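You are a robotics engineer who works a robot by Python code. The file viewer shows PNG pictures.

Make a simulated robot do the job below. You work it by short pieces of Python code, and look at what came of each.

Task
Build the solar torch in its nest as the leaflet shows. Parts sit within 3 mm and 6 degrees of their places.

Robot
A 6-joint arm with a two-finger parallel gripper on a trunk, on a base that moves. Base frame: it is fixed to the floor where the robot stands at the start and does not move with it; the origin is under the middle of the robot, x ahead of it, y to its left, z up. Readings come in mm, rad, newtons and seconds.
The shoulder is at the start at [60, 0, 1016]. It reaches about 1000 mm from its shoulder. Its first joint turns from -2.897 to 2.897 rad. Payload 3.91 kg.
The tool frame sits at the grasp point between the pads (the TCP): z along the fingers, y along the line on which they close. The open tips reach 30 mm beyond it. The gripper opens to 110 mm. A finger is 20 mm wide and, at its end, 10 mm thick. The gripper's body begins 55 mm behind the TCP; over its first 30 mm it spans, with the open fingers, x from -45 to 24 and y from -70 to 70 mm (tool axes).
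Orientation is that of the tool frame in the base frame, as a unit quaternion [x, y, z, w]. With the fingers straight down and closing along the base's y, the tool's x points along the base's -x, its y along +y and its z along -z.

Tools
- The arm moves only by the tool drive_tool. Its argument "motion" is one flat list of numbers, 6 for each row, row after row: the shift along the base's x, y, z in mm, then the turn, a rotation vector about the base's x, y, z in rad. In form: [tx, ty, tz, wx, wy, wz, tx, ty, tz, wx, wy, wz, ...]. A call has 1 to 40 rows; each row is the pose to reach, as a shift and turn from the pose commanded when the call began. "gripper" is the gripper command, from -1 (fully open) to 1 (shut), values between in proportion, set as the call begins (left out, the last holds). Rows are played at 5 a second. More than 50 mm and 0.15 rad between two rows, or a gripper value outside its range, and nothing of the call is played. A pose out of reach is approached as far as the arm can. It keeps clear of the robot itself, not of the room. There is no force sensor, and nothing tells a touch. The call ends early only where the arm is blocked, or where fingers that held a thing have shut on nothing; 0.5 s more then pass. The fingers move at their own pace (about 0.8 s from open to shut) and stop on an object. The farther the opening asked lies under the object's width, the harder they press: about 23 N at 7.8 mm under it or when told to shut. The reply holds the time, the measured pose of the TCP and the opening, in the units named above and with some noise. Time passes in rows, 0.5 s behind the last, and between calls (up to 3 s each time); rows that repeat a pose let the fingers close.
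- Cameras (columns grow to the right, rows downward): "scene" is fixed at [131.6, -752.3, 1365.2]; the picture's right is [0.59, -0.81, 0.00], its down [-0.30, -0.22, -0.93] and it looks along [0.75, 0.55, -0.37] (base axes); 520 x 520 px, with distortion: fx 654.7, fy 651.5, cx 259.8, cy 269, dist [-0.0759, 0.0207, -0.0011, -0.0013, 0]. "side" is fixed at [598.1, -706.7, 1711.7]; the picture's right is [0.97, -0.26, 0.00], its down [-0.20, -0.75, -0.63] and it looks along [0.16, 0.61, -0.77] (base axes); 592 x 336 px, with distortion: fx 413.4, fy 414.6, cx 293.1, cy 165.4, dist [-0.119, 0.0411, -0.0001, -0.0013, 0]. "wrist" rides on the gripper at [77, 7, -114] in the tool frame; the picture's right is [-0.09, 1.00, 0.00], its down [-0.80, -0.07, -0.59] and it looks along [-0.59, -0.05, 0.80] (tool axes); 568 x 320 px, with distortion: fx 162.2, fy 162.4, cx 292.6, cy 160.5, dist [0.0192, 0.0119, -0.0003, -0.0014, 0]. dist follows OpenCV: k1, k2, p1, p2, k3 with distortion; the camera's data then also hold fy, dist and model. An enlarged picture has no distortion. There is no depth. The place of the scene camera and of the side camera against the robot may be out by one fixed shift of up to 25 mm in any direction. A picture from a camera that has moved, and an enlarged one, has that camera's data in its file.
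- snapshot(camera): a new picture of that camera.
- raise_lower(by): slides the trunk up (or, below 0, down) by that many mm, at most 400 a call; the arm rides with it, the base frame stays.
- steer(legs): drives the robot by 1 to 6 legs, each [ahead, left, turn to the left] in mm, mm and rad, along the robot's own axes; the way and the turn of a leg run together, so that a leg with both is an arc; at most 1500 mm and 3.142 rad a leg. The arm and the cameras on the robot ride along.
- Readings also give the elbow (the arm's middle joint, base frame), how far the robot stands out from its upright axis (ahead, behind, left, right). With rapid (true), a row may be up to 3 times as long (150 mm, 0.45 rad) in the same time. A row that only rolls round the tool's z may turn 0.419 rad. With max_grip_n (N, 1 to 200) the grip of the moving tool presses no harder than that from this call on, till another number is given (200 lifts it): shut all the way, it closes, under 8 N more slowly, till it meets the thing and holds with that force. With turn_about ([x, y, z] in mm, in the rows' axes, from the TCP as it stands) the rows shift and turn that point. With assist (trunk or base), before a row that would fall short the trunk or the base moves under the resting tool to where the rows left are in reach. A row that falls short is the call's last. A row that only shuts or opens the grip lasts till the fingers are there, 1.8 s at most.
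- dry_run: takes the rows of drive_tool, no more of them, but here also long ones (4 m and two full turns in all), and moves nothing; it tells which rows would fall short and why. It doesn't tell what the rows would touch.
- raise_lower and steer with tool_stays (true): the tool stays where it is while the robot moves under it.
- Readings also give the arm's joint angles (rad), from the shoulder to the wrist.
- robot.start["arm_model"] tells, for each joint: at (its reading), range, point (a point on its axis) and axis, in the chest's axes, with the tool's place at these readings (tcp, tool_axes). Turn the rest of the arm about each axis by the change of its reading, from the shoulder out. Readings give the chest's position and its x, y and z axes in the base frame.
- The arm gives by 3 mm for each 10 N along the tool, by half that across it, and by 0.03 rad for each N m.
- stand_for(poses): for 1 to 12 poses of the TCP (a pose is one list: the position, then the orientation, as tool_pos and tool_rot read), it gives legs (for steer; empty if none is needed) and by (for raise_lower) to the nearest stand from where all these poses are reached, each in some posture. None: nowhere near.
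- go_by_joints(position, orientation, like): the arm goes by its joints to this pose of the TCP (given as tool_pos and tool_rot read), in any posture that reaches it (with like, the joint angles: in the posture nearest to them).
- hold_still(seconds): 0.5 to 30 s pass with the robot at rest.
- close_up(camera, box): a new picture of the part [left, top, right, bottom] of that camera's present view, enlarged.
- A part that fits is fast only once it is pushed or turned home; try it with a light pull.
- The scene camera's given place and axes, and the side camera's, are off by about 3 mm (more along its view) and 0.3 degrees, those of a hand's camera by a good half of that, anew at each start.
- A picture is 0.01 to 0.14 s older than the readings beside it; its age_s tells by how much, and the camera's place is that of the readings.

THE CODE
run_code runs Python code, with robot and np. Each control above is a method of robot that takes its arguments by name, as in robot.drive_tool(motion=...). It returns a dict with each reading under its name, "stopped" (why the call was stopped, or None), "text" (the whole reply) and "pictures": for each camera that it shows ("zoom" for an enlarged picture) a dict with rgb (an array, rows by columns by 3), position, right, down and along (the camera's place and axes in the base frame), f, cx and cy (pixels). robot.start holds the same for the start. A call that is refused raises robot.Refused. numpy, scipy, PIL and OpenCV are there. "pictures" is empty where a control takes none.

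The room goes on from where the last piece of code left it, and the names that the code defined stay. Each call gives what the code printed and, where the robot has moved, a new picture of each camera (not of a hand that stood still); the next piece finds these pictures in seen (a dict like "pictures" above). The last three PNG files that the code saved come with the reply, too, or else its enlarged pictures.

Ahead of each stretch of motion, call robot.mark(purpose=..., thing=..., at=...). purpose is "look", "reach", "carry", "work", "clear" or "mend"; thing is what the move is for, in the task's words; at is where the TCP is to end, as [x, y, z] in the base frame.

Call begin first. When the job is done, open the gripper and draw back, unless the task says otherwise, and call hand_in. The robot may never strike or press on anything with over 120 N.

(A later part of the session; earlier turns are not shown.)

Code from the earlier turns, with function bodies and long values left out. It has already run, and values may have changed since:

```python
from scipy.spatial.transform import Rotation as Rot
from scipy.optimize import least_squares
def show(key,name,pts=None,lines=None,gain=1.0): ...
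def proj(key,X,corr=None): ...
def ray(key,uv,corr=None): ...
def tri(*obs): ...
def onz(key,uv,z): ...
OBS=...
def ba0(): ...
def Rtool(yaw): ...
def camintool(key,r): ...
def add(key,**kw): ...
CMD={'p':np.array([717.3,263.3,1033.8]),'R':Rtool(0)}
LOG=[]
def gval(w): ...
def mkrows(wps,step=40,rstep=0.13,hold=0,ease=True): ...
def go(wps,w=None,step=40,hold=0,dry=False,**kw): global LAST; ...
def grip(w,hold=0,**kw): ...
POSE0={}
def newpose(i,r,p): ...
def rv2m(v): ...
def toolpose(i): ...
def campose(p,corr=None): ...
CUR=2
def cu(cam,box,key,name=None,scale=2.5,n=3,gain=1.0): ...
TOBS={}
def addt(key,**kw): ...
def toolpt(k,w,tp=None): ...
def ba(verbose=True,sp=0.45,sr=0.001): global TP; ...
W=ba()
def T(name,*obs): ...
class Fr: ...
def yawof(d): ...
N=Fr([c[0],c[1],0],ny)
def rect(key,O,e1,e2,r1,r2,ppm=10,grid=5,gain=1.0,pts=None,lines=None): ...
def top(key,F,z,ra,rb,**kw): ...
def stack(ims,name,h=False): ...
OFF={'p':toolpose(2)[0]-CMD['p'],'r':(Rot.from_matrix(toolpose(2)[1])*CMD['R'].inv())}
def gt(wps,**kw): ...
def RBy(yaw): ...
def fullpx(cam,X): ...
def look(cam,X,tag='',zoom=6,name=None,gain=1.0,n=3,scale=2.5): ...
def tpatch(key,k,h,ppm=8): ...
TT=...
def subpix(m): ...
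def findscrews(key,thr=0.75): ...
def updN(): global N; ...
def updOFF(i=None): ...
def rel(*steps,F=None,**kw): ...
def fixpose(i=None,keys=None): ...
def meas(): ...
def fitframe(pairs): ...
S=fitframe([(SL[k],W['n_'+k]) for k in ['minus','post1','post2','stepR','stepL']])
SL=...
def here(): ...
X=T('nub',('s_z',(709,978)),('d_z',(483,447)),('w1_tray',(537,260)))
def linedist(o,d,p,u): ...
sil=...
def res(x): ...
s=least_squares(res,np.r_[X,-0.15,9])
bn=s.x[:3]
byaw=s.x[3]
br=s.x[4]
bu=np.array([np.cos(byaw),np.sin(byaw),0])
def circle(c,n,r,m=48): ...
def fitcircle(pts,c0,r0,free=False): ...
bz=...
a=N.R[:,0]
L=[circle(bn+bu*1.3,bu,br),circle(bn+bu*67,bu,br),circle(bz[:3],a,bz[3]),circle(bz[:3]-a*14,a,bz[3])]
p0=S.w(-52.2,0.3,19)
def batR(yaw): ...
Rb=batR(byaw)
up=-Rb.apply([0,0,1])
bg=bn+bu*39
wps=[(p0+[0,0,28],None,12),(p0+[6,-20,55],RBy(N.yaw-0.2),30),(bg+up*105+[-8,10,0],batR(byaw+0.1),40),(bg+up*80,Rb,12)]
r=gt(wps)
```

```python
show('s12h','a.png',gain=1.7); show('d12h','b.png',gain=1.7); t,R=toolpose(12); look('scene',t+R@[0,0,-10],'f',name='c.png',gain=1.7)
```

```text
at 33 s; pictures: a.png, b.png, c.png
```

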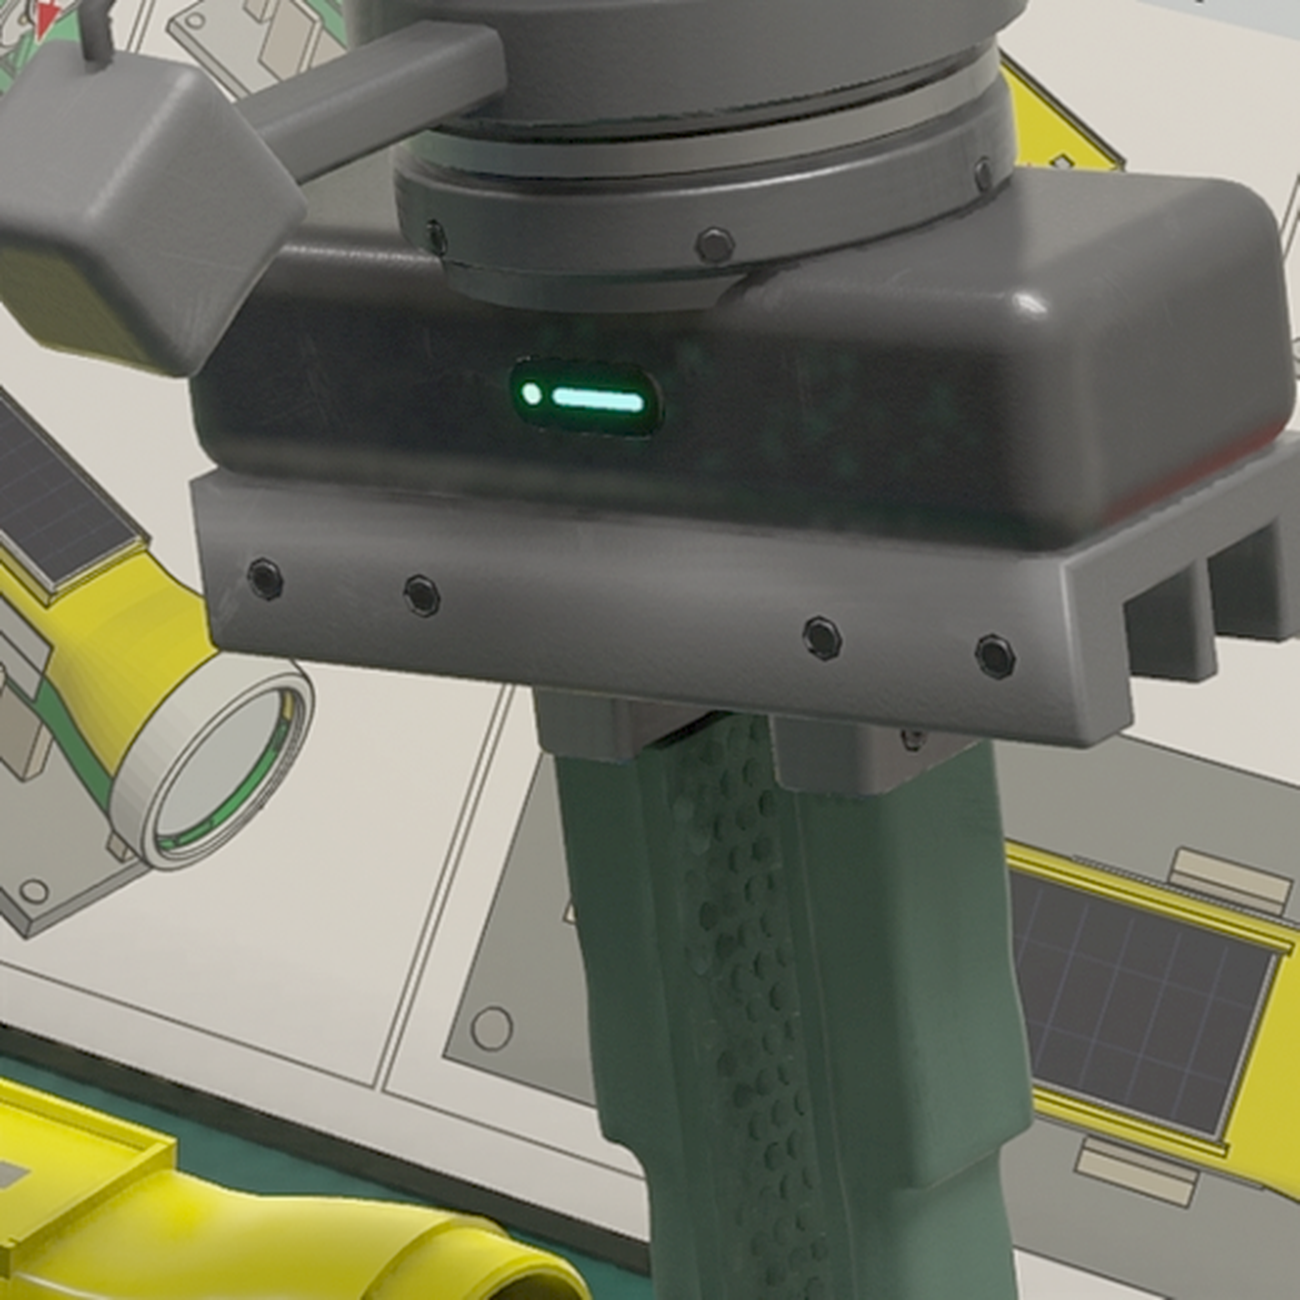

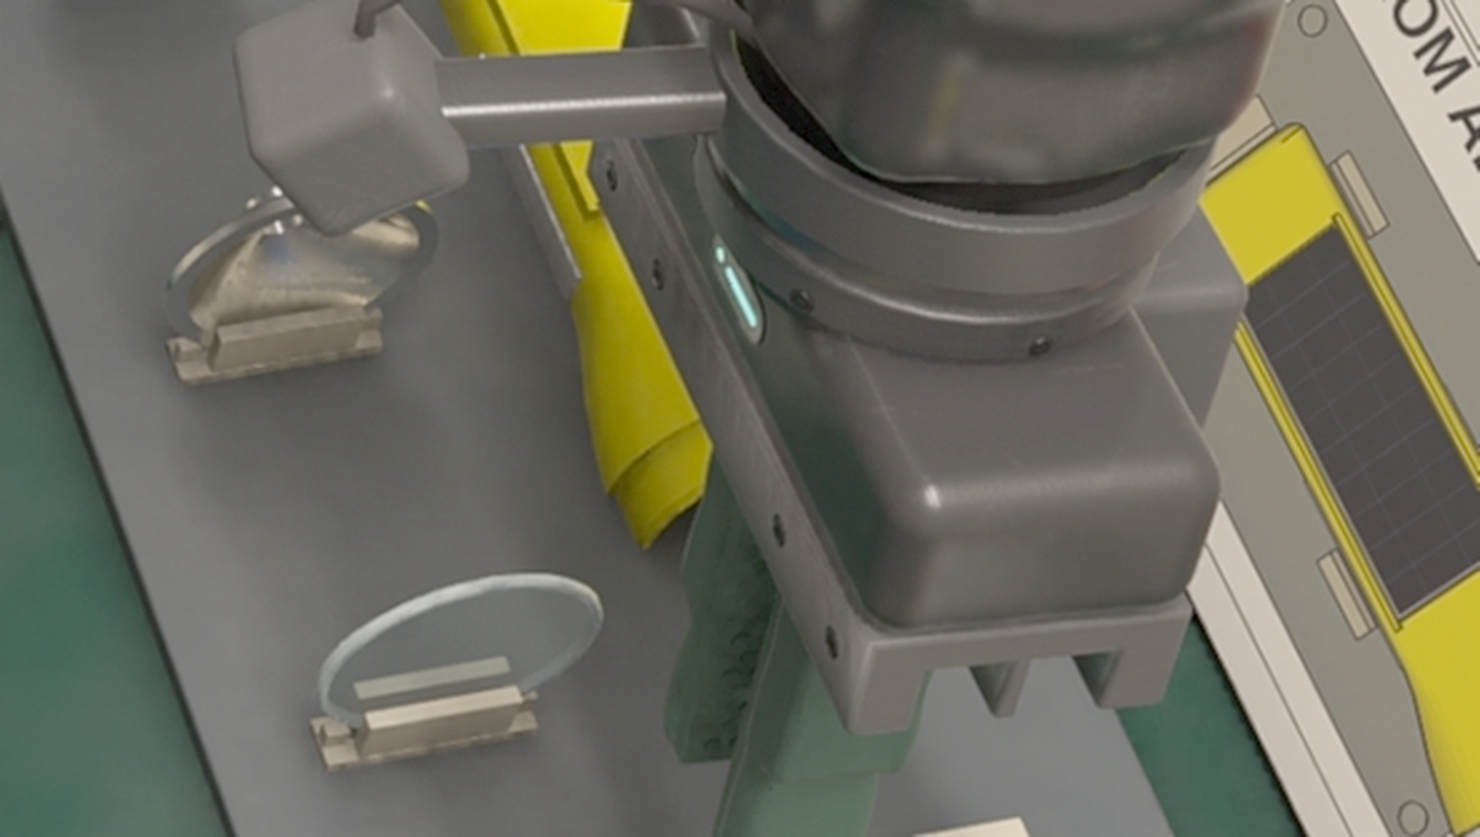

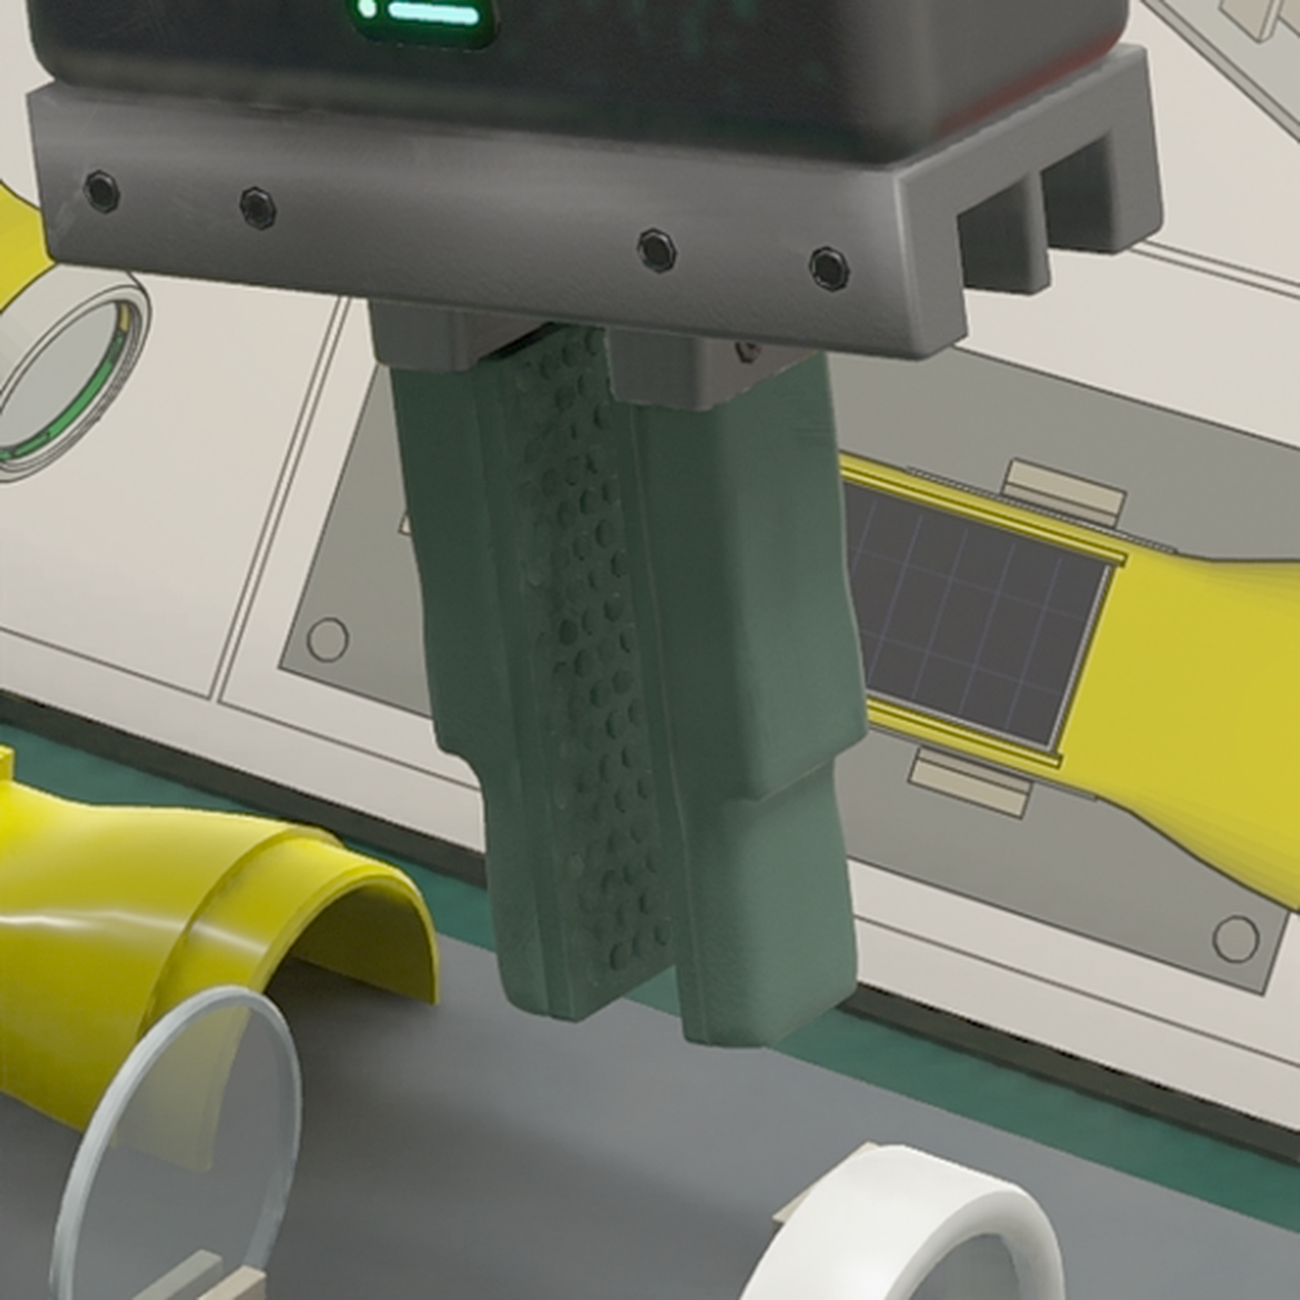

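```python
def dropt(*keys):
    for k in TOBS: TOBS[k]=[o for o in TOBS[k] if o[0] not in keys]
dropt('s12h','d12h')
addt('s12h',gp2=(265,579),gp1=(422,596),gm1=(822,638),gm2=(995,656),dot=(531,393))
addt('d12h',gp2=(611,175),gp1=(657,273),gm1=(779,530),gm2=(832,642),dot=(720,256))
addt('s12f',fp=(576,1021),fm=(685,1040))
add('w12_b',trayFL=(394,105),trayFR=(659,732)); add('w12_y',pad2=(582,298),pad1=(1031,288)); add('w12_a',ls1=(1227,77),ls2=(1231,396))
W.update(ba(sp=0.6,verbose=True)); updN()
sil+= [('w12_a',(594,200)),('w12_a',(608,316)),('w12_a',(651,640)),('w12_a',(788,180)),('w12_a',(796,297)),('w12_a',(821,640))]
X=T('nub',('s_z',(709,978)),('d_z',(483,447)),('w1_tray',(537,260)),('w12_a',(687,140)))
def res(x):
    u=np.array([np.cos(x[3]),np.sin(x[3]),0]); return np.r_[[(linedist(*ray(k,uv),x[:3],u)-x[4])*(3 if k[:3]=='w12' else 1) for k,uv in sil],(x[:3]-X)*0.7]
s=least_squares(res,np.r_[X,-0.15,9]); print(s.x,np.degrees(s.x[3]),s.fun)
bn=s.x[:3]; byaw=s.x[3]; br=s.x[4]; bu=np.array([np.cos(byaw),np.sin(byaw),0])
print('length',(onz('w12_b',(1002,539),bn[2]+8.6)-bn)@bu)
bzr=fitcircle([('w12_a',(300,28)),('w12_a',(209,250)),('w12_a',(236,90)),('w12_a',(247,520)),('w12_a',(408,702)),('w12_a',(497,480)),('w12_a',(440,185)),('s_z',(898,960)),('s_z',(960,690)),('s_z',(1150,482)),('d_z',(471,575)),('d_z',(740,446)),('d_z',(580,483))],N.w(241,110,836),28.5,free=True)
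t,R=toolpose(12)
rect('s12f',t+R[:,0]*9,R[:,1],-R[:,2],(-30,30),(-35,40),ppm=10,gain=1.7).save('a.png')
Rb=batR(byaw); up=-Rb.apply([0,0,1]); bg=bn+bu*39
def fingerpts(t,R,w):
    return {(sy,sx,z):N.l(t+R.apply([sx*10,sy*(w/2+th),z])) for sy in (-1,1) for sx in (-1,1) for th,z in ((10,30),(14.5,8))}
for k,v in fingerpts(bg+up*27.5,Rb,24).items(): print(k,v)
print(Rb.inv().apply(t-bg), (Rot.from_matrix(R)*Rb.inv()).as_rotvec()*1000)
```

```text
res w2_c post2 [-0.38  2.69]
  res s_g gp4 [-2.92 -1.09]
  res w3_b pan3 [3.69 0.52]
  res s_a b2 [2.67 0.42]
  tres w2_f gm1 [-3.94 -1.59]
  tres w2_f gp1 [-1.93 -2.82]
  tres d2_f dot [-1.34 -2.61]
  tres d12h dot [ 0.15 -3.57]
  tres d2_f fm [-2.53 -1.7 ]
  tres w2_f fp [-2.75  0.45]
  tres d2_f fmb [-0.69 -5.81]
rms 0.7453939623624871
scene [10.08 -2.31  1.44] [3.6  0.7  4.85]
side [10.1  -4.17 -1.35] [-0.93 -2.72 -2.86]
wrist [-1.49  1.6  -0.6 ] [-1.93  1.05  0.77]
TP [ 23.35 -64.46  25.22  45.94  24.76   6.57 -88.48   9.38  29.8    0.96]
7 [-0.21 -0.55 -0.48] [ 1.38 -0.06 -0.65] cam-true [-0.03  1.21  0.49] read-true [ 0.44 -0.1   0.47] true-cmd [-0.16 -0.34  0.53] [0.79 2.65 3.27]
8 [0.21 0.28 0.77] [1.26 0.78 0.27] cam-true [-0.15 -0.68 -0.73] read-true [-0.27  0.13 -0.81] true-cmd [-0.15 -0.87  1.21] [-0.89  4.16  2.99]
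9 [ 0.71 -0.2   0.09] [-0.81 -0.08 -0.09] cam-true [-0.71  0.2  -0.09] read-true [ 0.44 -0.25  1.84] true-cmd [-0.99 -1.28  2.69] [-0.09 -2.83 -3.  ]
10 [-0.56  0.21 -0.15] [-0.09 -0.29 -0.08] cam-true [ 0.8  -0.56  0.19] read-true [0.   0.59 0.06] true-cmd [-0.02 -1.89  3.07] [-0.89 -1.27 -3.55]
11 [ 0.51 -0.52 -0.23] [ 0.08  0.11 -0.03] cam-true [-0.74  0.45  0.28] read-true [0.03 0.7  0.11] true-cmd [ 0.45 -1.94  6.02] [-0.86 -5.91 -3.05]
12 [0.16 0.64 0.36] [ 1.5   0.45 -0.3 ] cam-true [-0.14 -0.58 -0.56] read-true [-0.2  -0.76  0.1 ] true-cmd [-0.45 -3.09  1.33] [ 1.35  3.87 -2.72]
N [ 877.05 -159.17  840.03] -3.7192015116164776
nub [ 959.81 -378.26  814.68] [0.41, 0.77, 0.08, 0.4]
[ 959.76 -378.62  814.4    -0.14    9.17] -7.928162518355657 [ 0.26  0.36  0.17 -0.12 -0.34 -0.22 -0.03  0.47  0.37 -0.01 -0.08  0.19 -0.17  0.02 -0.13 -0.13 -0.03 -0.25 -0.2 ]
length 64.70392230618721
circle [239.9  108.92 837.73] r 28.47 tilt [-0.21 -0.38] res 3.5
(-1, -1, 30) [239.19 144.02 816.52]
(-1, -1, 8) [239.02 144.04 838.98]
(-1, 1, 30) [237.73 124.08 816.52]
(-1, 1, 8) [237.55 124.09 838.98]
(1, -1, 30) [196.27 147.18 807.38]
(1, -1, 8) [187.32 147.84 827.96]
(1, 1, 30) [194.8  127.24 807.38]
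(1, 1, 8) [185.85 127.9  827.96]
[  0.21  -0.36 -79.06] [ 0.35  3.87 -4.38]
at 33 s; pictures: a.png
```

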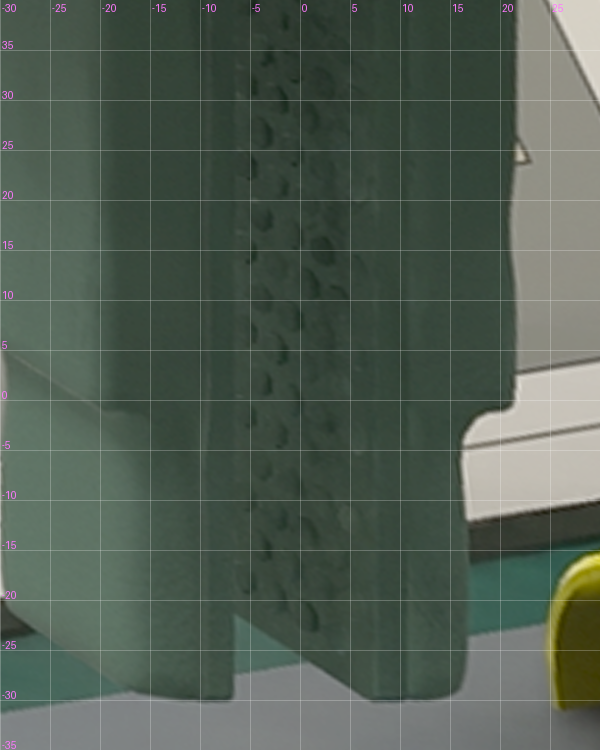

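```python
updOFF(12)
tg=bg+up*27.3+Rb.apply([0,0.7,0])
r=gt([(tg+up*14,Rb,9),(tg,Rb,4)],w=24)
TT2={'scene':{'g':tpatch('s12h','gm1',4)[0],'d':tpatch('s12h','dot',4)[0]},'side':{'g':tpatch('d12h','gm1',4)[0],'d':tpatch('d12h','dot',4)[0]}}
TT1=dict(TT)
def meas():
    here(); t,R=toolpose(CUR); TT.update(TT2 if R[0,0]<-0.7 else TT1)
    findscrews(look('scene',t+R@[20,0,-60],'h',n=2)); findscrews(look('side',t+R@[20,0,-60],'h',n=2)); fixpose()
meas(); t,R=toolpose(CUR); print(Rb.inv().apply(t-bg), (Rot.from_matrix(R)*Rb.inv()).as_rotvec()*1000)
cu('wrist',[215,80,365,164],'w%d_a'%CUR,'a.png',gain=1.3); look('scene',bg,'a',name='b.png',gain=1.3)
```

```text
OFF [-0.45 -3.09  1.33] [ 1.35  3.87 -2.72]
stopped None cmd [ 999.71 -374.61  839.62] pos [999.0, -375.3, 842.6] dR [-0.0044, 0.0002, 0.0012] open 24.1 t 34.7
pose 13 [ 998.59 -376.21  842.09] [ 999.  -375.3  842.6] aim [ 999.27 -377.7   840.95]
s13h [('gp2', -0.15, -0.16, 0.94), ('gp1', -0.18, -0.14, 0.92), ('gm1', -0.2, -0.13, 0.98), ('dot', -0.27, -0.18, 0.99)]
d13h [('gp2', -0.89, -1.75, 0.87), ('gp1', -0.75, -1.89, 0.89), ('gm1', -0.5, -1.48, 0.98), ('gm2', -0.43, -1.39, 0.98), ('dot', -0.76, -1.58, 0.95)]
fix 13 9 0 rms 0.84 [ 0.87  0.41 -0.3 ] [ 0.25  0.17 -0.48] TCP in N [207.96 136.3  841.94]
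[ -0.01   2.63 -28.72] [-6.31 -1.8   4.68]
at 35 s; pictures: scene, wrist, side, a.png, b.png
```

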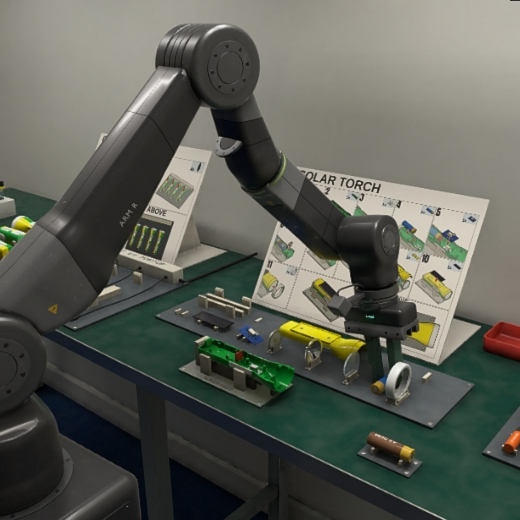

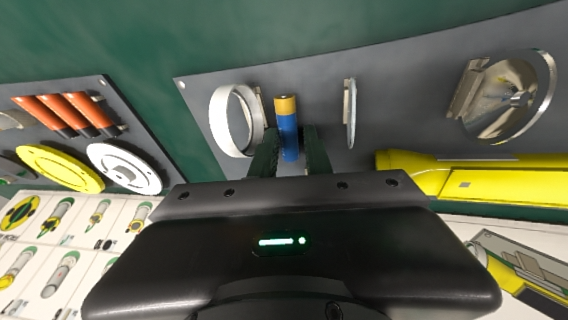

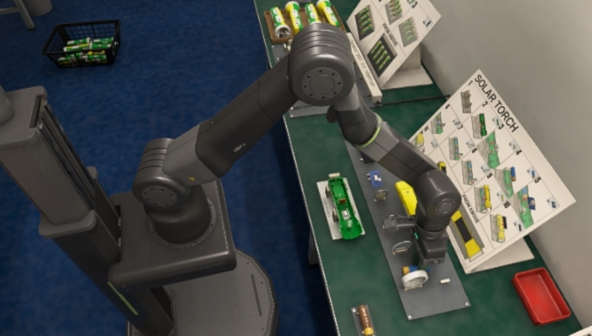

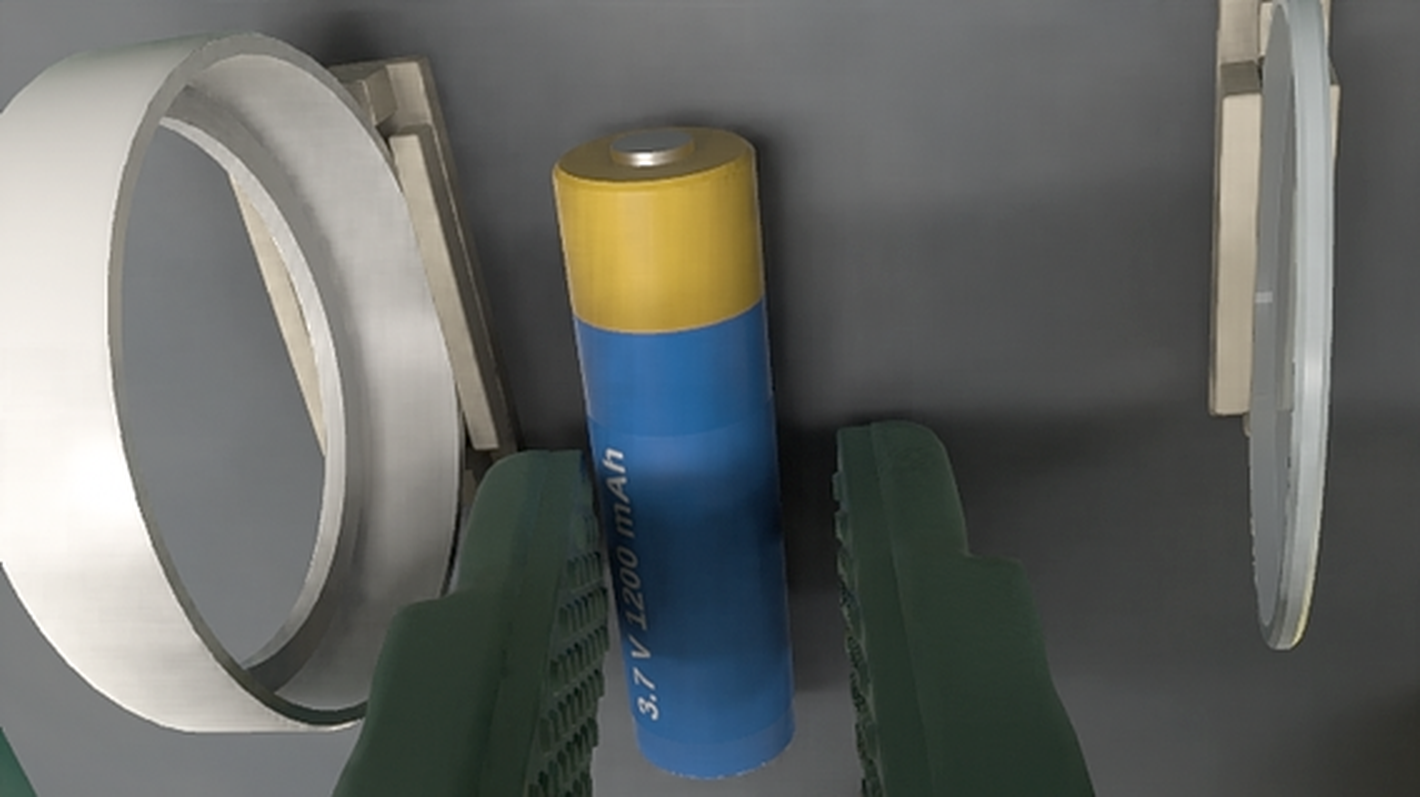

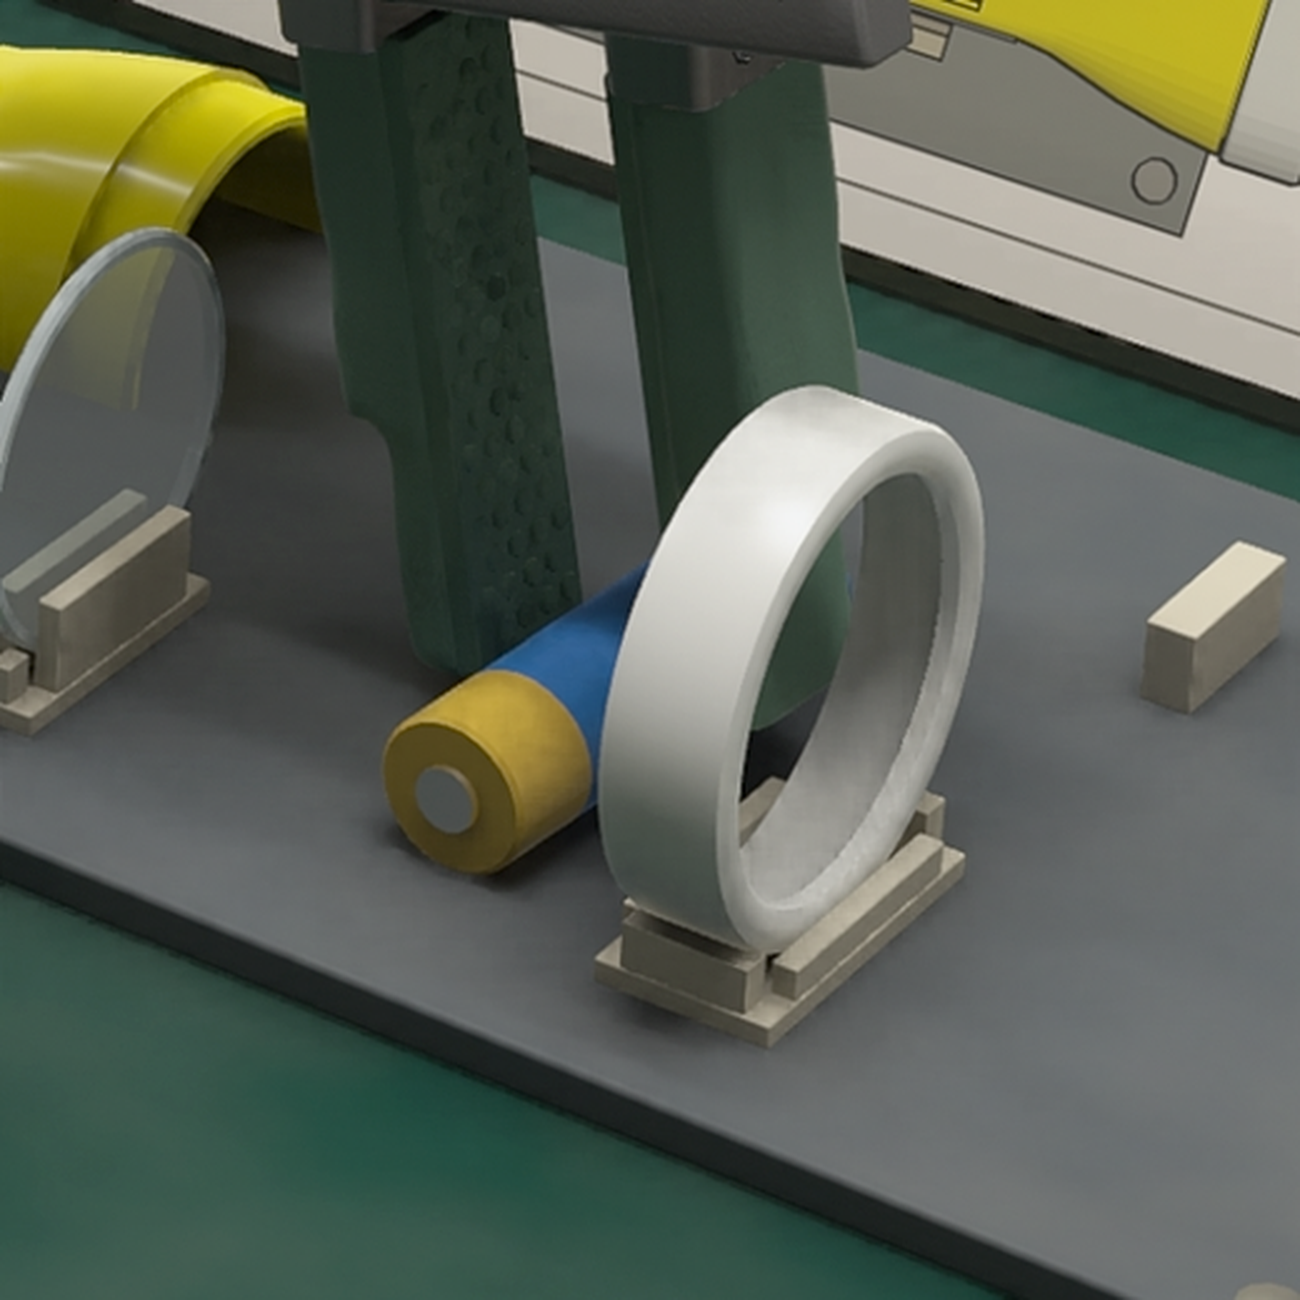

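```python
AM=robot.start['arm_model']; JI=[0,1,3,4,5,6]
CH=np.array([417.8,-116.0,1016.0]); CHR=rv2m([0,0,0.0016])
def fk(q):
    R=np.eye(3); t=np.zeros(3)
    for j,a in zip(JI,q):
        ax=np.array(AM['axis'][j]); ax=ax/np.linalg.norm(ax); p=np.array(AM['point'][j]); Rj=rv2m(ax*(a-AM['at'][j]))
        t=t+R@(p-Rj@p); R=R@Rj
    U,_,Vt=np.linalg.svd(np.array(AM['tool_axes']).T)
    return CH+CHR@(t+R@np.array(AM['tcp'])), CHR@R@U@Vt
def ik(p,R,q0):
    def res(q):
        t,M=fk(q); return np.r_[t-p,300*Rot.from_matrix(M@R.T).as_rotvec()]
    return least_squares(res,q0,method='lm').x
def jac(q):
    t,M=fk(q); J=[]
    for j in range(6):
        d=q.copy(); d[j]+=1e-3; t2,M2=fk(d); J.append(np.r_[t2-t,1000*Rot.from_matrix(M2@M.T).as_rotvec()])
    return np.array(J).T
qp=None
for i in range(2,CUR+1):
    cp,cR=POSE0[i]['cmd']; r=[l[2] for l in LOG if np.allclose(l[0],cp)][0]; qr=np.array(r['joint angles'])[JI]
    qc=ik(cp,cR.as_matrix(),qr); qt=ik(*toolpose(i),qr); qu=ik(cp-cR.apply([0,0,3]),cR.as_matrix(),qr)
    print(i,'true-cmd',(qt-qc)*1000,'read-cmd',(qr-qc)*1000,'dir(3mm down)',(qc-qu)*1000, r['chest position'])
print(jac(qc))
```

```text
2 true-cmd [-0.27 -3.76 -1.14 -1.18  2.68  3.3 ] read-cmd [-0.23 -8.36 -0.22  3.28  4.33 -0.06] dir(3mm down) [ 0.01  3.57  2.56 -0.   -6.13  0.  ] [417.8, -115.7, 1016.4]
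3 true-cmd [ 0.55 -4.86 -0.86 -0.85  3.44 -0.16] read-cmd [-0.19 -9.14 -0.23  4.02  5.85 -4.6 ] dir(3mm down) [ 0.01  4.54  0.83 -0.01 -5.37  0.  ] [417.9, -115.7, 1016.4]
4 true-cmd [ 5.1  -3.48 -0.49  2.66  6.32 -9.85] read-cmd [  4.01  -5.56  -0.81   4.46  10.08 -11.07] dir(3mm down) [ 0.02  6.71  1.75 -0.04 -8.46  0.03] [417.8, -117.0, 1015.6]
5 true-cmd [ 4.93 -4.06 -4.54  2.94 10.87 -9.66] read-cmd [  3.76  -7.39  -6.34   4.85  13.44 -11.32] dir(3mm down) [ 0.02  7.03  1.19 -0.05 -8.22  0.04] [418.0, -117.0, 1015.7]
6 true-cmd [ 5.16 -8.68 -5.41  2.51 14.86 -9.84] read-cmd [  4.05 -10.95  -7.77   4.9   18.42 -13.67] dir(3mm down) [ 0.02  7.07  1.15 -0.05 -8.22  0.04] [417.5, -116.8, 1015.8]
7 true-cmd [ 1.12 -0.62 -1.2   2.39  3.85 -5.87] read-cmd [-1.21 -5.14  0.23  1.98  4.17 -5.93] dir(3mm down) [ 0.01  4.98  0.97 -0.01 -5.94  0.01] [417.3, -114.9, 1015.7]
8 true-cmd [ 1.67 -1.41 -2.01  1.36  7.55 -5.53] read-cmd [ 0.68 -5.92 -0.13  2.02  9.31 -5.88] dir(3mm down) [ 0.01  5.11  0.7  -0.01 -5.81  0.01] [417.3, -114.9, 1015.7]
9 true-cmd [ 3.32 -7.9   2.45  0.09  2.62 -0.4 ] read-cmd [  0.03 -10.1    1.07   1.25   4.77  -0.84] dir(3mm down) [ 0.02  6.81  1.45 -0.04 -8.26  0.03] [418.5, -116.5, 1015.5]
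10 true-cmd [ 4.27 -7.02 -1.16 -1.34  6.86  0.34] read-cmd [  2.96 -11.01  -2.97   1.48  10.73  -2.06] dir(3mm down) [ 0.02  7.    1.11 -0.05 -8.11  0.04] [418.3, -116.5, 1015.6]
11 true-cmd [  4.47 -14.54  -0.93  -0.89   9.51  -0.73] read-cmd [  2.99 -15.15  -4.11   1.54  13.    -4.16] dir(3mm down) [ 0.02  7.04  1.05 -0.05 -8.09  0.04] [418.1, -116.1, 1015.8]
12 true-cmd [ 5.49  0.7  -6.99  2.37  9.39 -6.28] read-cmd [ 3.01 -2.16 -5.68  3.04  8.68 -7.56] dir(3mm down) [ 1.14  4.78  1.09 -1.17 -5.91  0.81] [417.8, -115.9, 1015.4]
13 true-cmd [-0.04 -3.24  0.07 -6.17  4.26  1.37] read-cmd [-3.14 -7.81  0.52 -2.75  6.88 -1.03] dir(3mm down) [ 1.15  5.27  0.09 -1.43 -5.37  0.96] [417.9, -115.9, 1015.4]
[[-0.26 -0.17 -0.45 -0.03 -0.2  -0.  ]
 [-0.52  0.05  0.13  0.14  0.02 -0.  ]
 [-0.   -0.57 -0.25 -0.08  0.    0.  ]
 [ 0.    0.27  0.27  0.71  0.08 -0.02]
 [ 0.    0.96  0.96 -0.2   0.97 -0.21]
 [-1.    0.    0.   -0.67 -0.21 -0.98]]
at 35 s; pictures: none, as the robot has not moved
```

```python
r=go([(CMD['p']+Rb.apply([0,-2.0,1.4]),None)],step=1.5)
r=grip(0,max_grip_n=200)
meas(); t,R=toolpose(CUR); print(Rb.inv().apply(t-bg), (Rot.from_matrix(R)*Rb.inv()).as_rotvec()*1000)
cu('wrist',[215,80,365,164],'w%d_a'%CUR,'a.png',gain=1.3)
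add('s12a',m_minus=(124,484),m_post1=(559,589),m_post2=(812,694),m_stepR=(1189,707),m_stepL=(852,919))
add('d12a',m_minus=(614,76),m_post1=(756,324),m_post2=(815,501),m_stepR=(987,662))
for k in ['minus','post1','post2','stepR']: print(k,N.l(tri(*OBS['m_'+k])[0]),N.l(W['n_'+k]))
S=fitframe([(SL[k],tri(*OBS['m_'+k])[0]) for k in ['minus','post1','post2','stepR']])
k=look('scene',S.w(-115,0,0),'n',n=5); k2=look('side',S.w(-115,0,0),'n',n=5)
stack([rect(k,S.w(0,-7.4,0),S.R[:,0],[0,0,1],(-162,-75),(-10,14),ppm=16,gain=1.6),top(k2,S,9,(-162,-75),(-22,22),ppm=16,gain=1.3)],'b.png')
```

```text
stopped None cmd [ 999.4  -376.83  838.67] pos [999.9, -378.0, 840.3] dR [-0.0044, 0.0002, 0.0012] open 24.1 t 35.4
stopped None cmd [ 999.4  -376.83  838.67] pos [1000.2, -377.8, 840.2] dR [-0.0042, 0.0022, 0.001] open 16.9 t 36.2
pose 14 [1000.55 -376.73  839.95] [1000.2 -377.8  840.2] aim [ 998.96 -379.92  840.  ]
s14h [('gp2', -0.73, 0.36, 0.94), ('gp1', -0.77, 0.36, 0.95), ('gm1', -0.88, 0.3, 0.96), ('gm2', -0.94, 0.3, 0.96), ('dot', -0.88, 0.25, 0.99)]
d14h [('gp2', -0.03, 0.95, 0.94), ('gp1', -0.05, 1.01, 0.88), ('gm1', 0.01, 1.12, 0.98), ('gm2', 0.01, 1.03, 0.93), ('dot', -0.04, 1.05, 0.94)]
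fix 14 10 0 rms 0.91 [-0.51 -0.94  0.09] [0.02 0.09 0.24] TCP in N [210.38 136.83 840.12]
[ -0.71   0.68 -26.44] [-4.29 -1.19  5.35]
minus [-32.5    0.45 838.79] [-33.24   0.5  839.05]
post1 [ 24.2   10.21 841.22] [ 23.08  10.68 841.08]
post2 [ 60.12  10.38 841.06] [ 59.38  10.56 841.27]
stepR [ 97.5   28.28 845.19] [ 96.63  28.79 845.38]
frame in N [ 96.87   0.23 845.05] -0.25561164560952243 res 0.21621540118499638
at 36 s; pictures: scene, wrist, side, a.png, b.png
```

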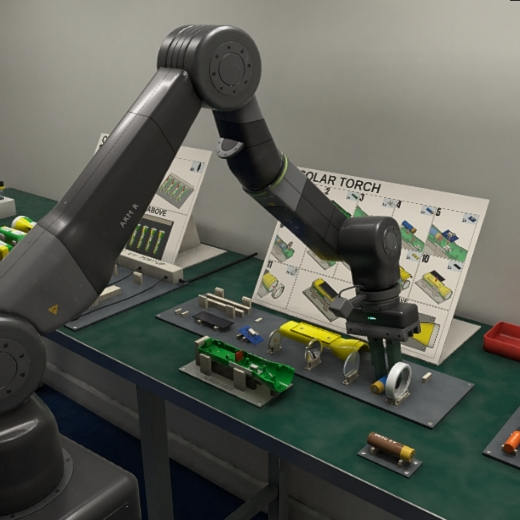

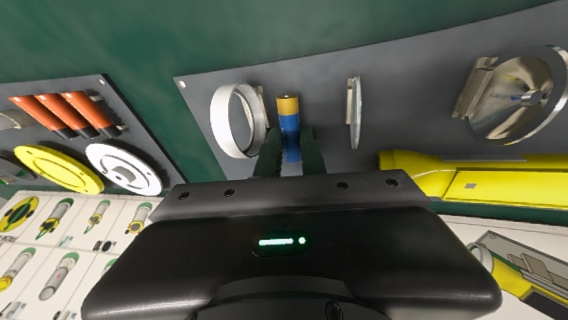

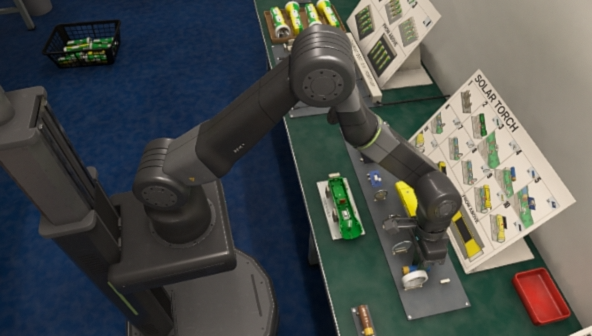

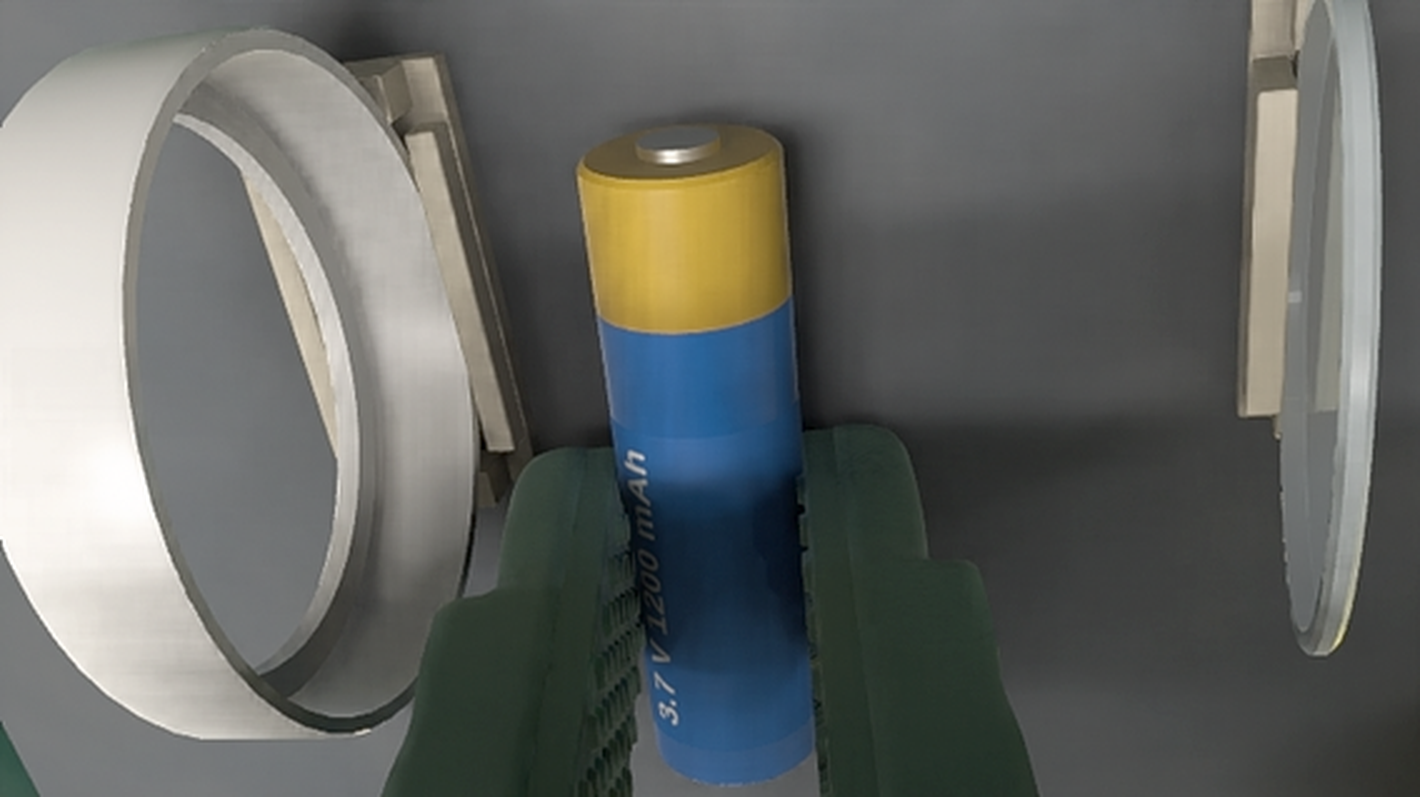

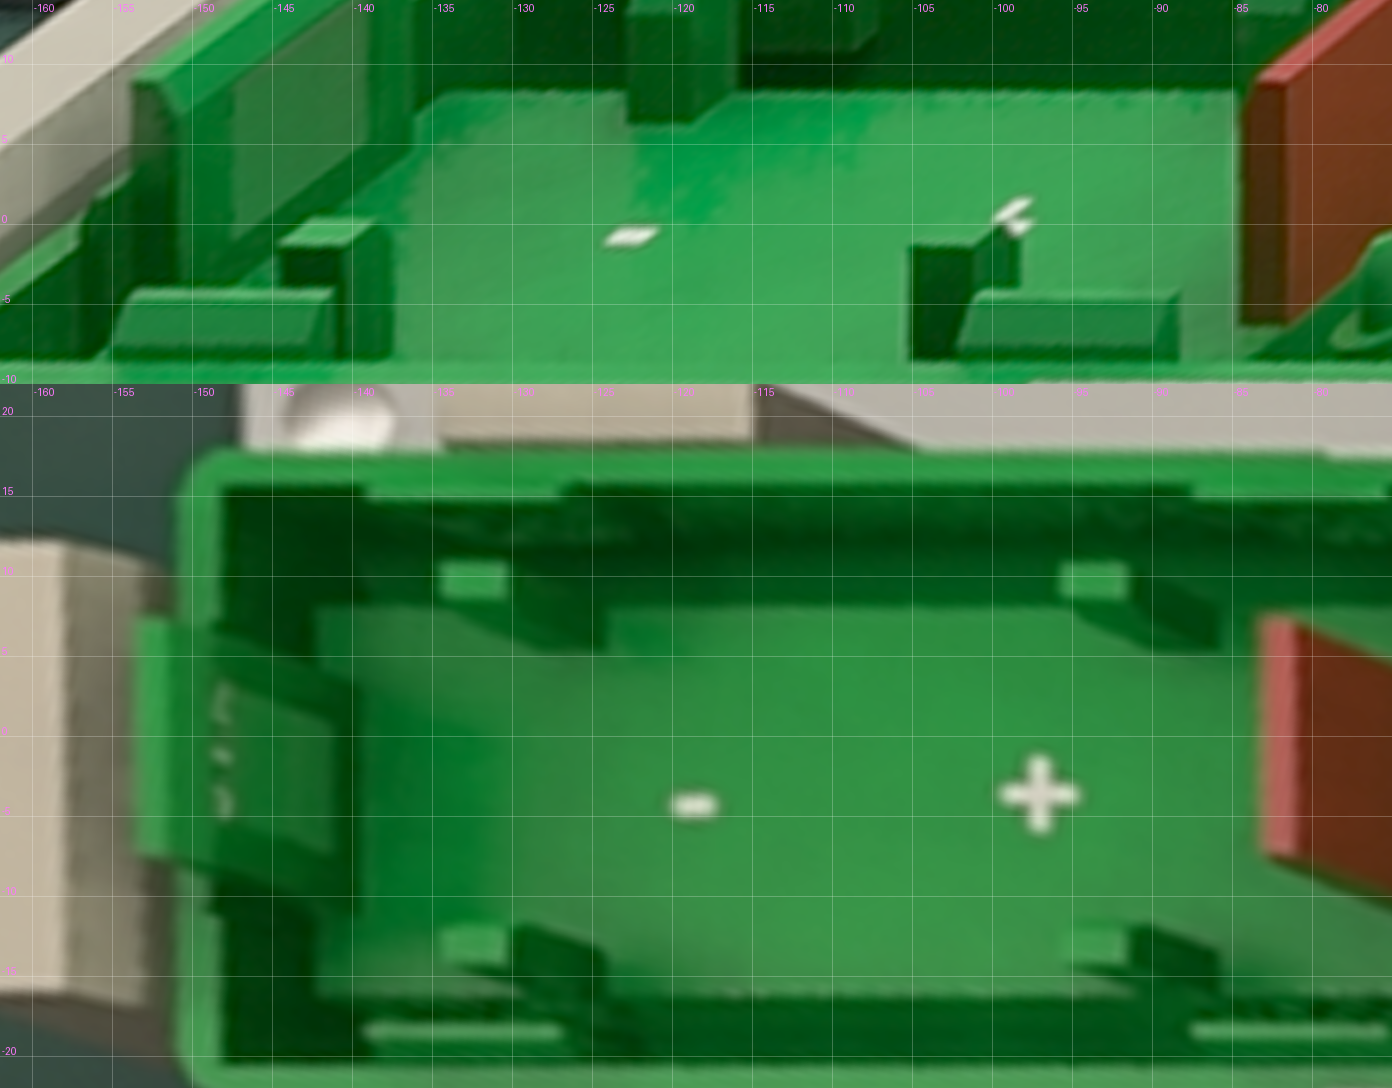

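```python
p0=toolpose(CUR)[0]; updOFF(); a=p0+up*45-OFF['p']
OFF['p']=np.array([-0.3,-1.7,2.0]); OFF['r']=Rot.from_rotvec([0.001,0.0,0.0])
robot.mark(purpose='carry',thing='blue battery',at=S.w(-125,0,29.5).tolist())
wps=[(a+OFF['p'],None,16),(p0+up*78+[-10,10,0],Rot.from_rotvec([0.03,0,0.12])*Rb,25),(S.w(-112,6,72),RBy(S.yaw-0.05),40),(S.w(-125,0,56),RBy(S.yaw),12),(S.w(-125,0,46),None,5)]
r=gt(wps)
meas(); t,R=toolpose(CUR); print(S.l(t), (Rot.from_matrix(R)*RBy(S.yaw).inv()).as_rotvec()*1000)
cu('wrist',[200,65,380,166],'w%d_a'%CUR,'a.png',gain=1.3); look('scene',S.w(-105,0,10),'a',name='b.png',gain=1.5); look('side',S.w(-90,0,10),'a',name='c.png',gain=1.3)
```

```text
OFF [ 0.54 -1.15  1.45] [-2.95  2.68  2.62]
stopped None cmd [ 879.96 -129.45  889.05] pos [879.5, -130.0, 890.5] dR [-0.0017, 0.0029, -0.0028] open 16.9 t 42.2
pose 15 [ 878.61 -130.44  890.62] [ 879.5 -130.   890.5] aim [ 879.66 -131.15  891.05]
s15h [('gp2', -0.03, 0.25, 0.95), ('gp1', -0.09, 0.25, 0.94), ('gm1', -0.21, 0.28, 0.96), ('gm2', -0.31, 0.26, 0.94), ('dot', -0.13, 0.21, 0.98)]
d15h [('gp2', 0.02, 0.04, 0.96), ('gp1', 0.02, 0.07, 0.98), ('gm1', 0.15, -0.22, 0.9), ('gm2', 0.1, 0.07, 0.98), ('dot', -0.03, 0.19, 0.97)]
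fix 15 10 0 rms 0.57 [ 0.05 -0.04 -0.16] [ 0.07 -0.28 -0.4 ] TCP in N [-28.88   0.01 890.42]
[-125.75   -0.78   45.37] [-2.5   0.95 -2.59]
at 42 s; pictures: scene, wrist, side, a.png, b.png, c.png
```

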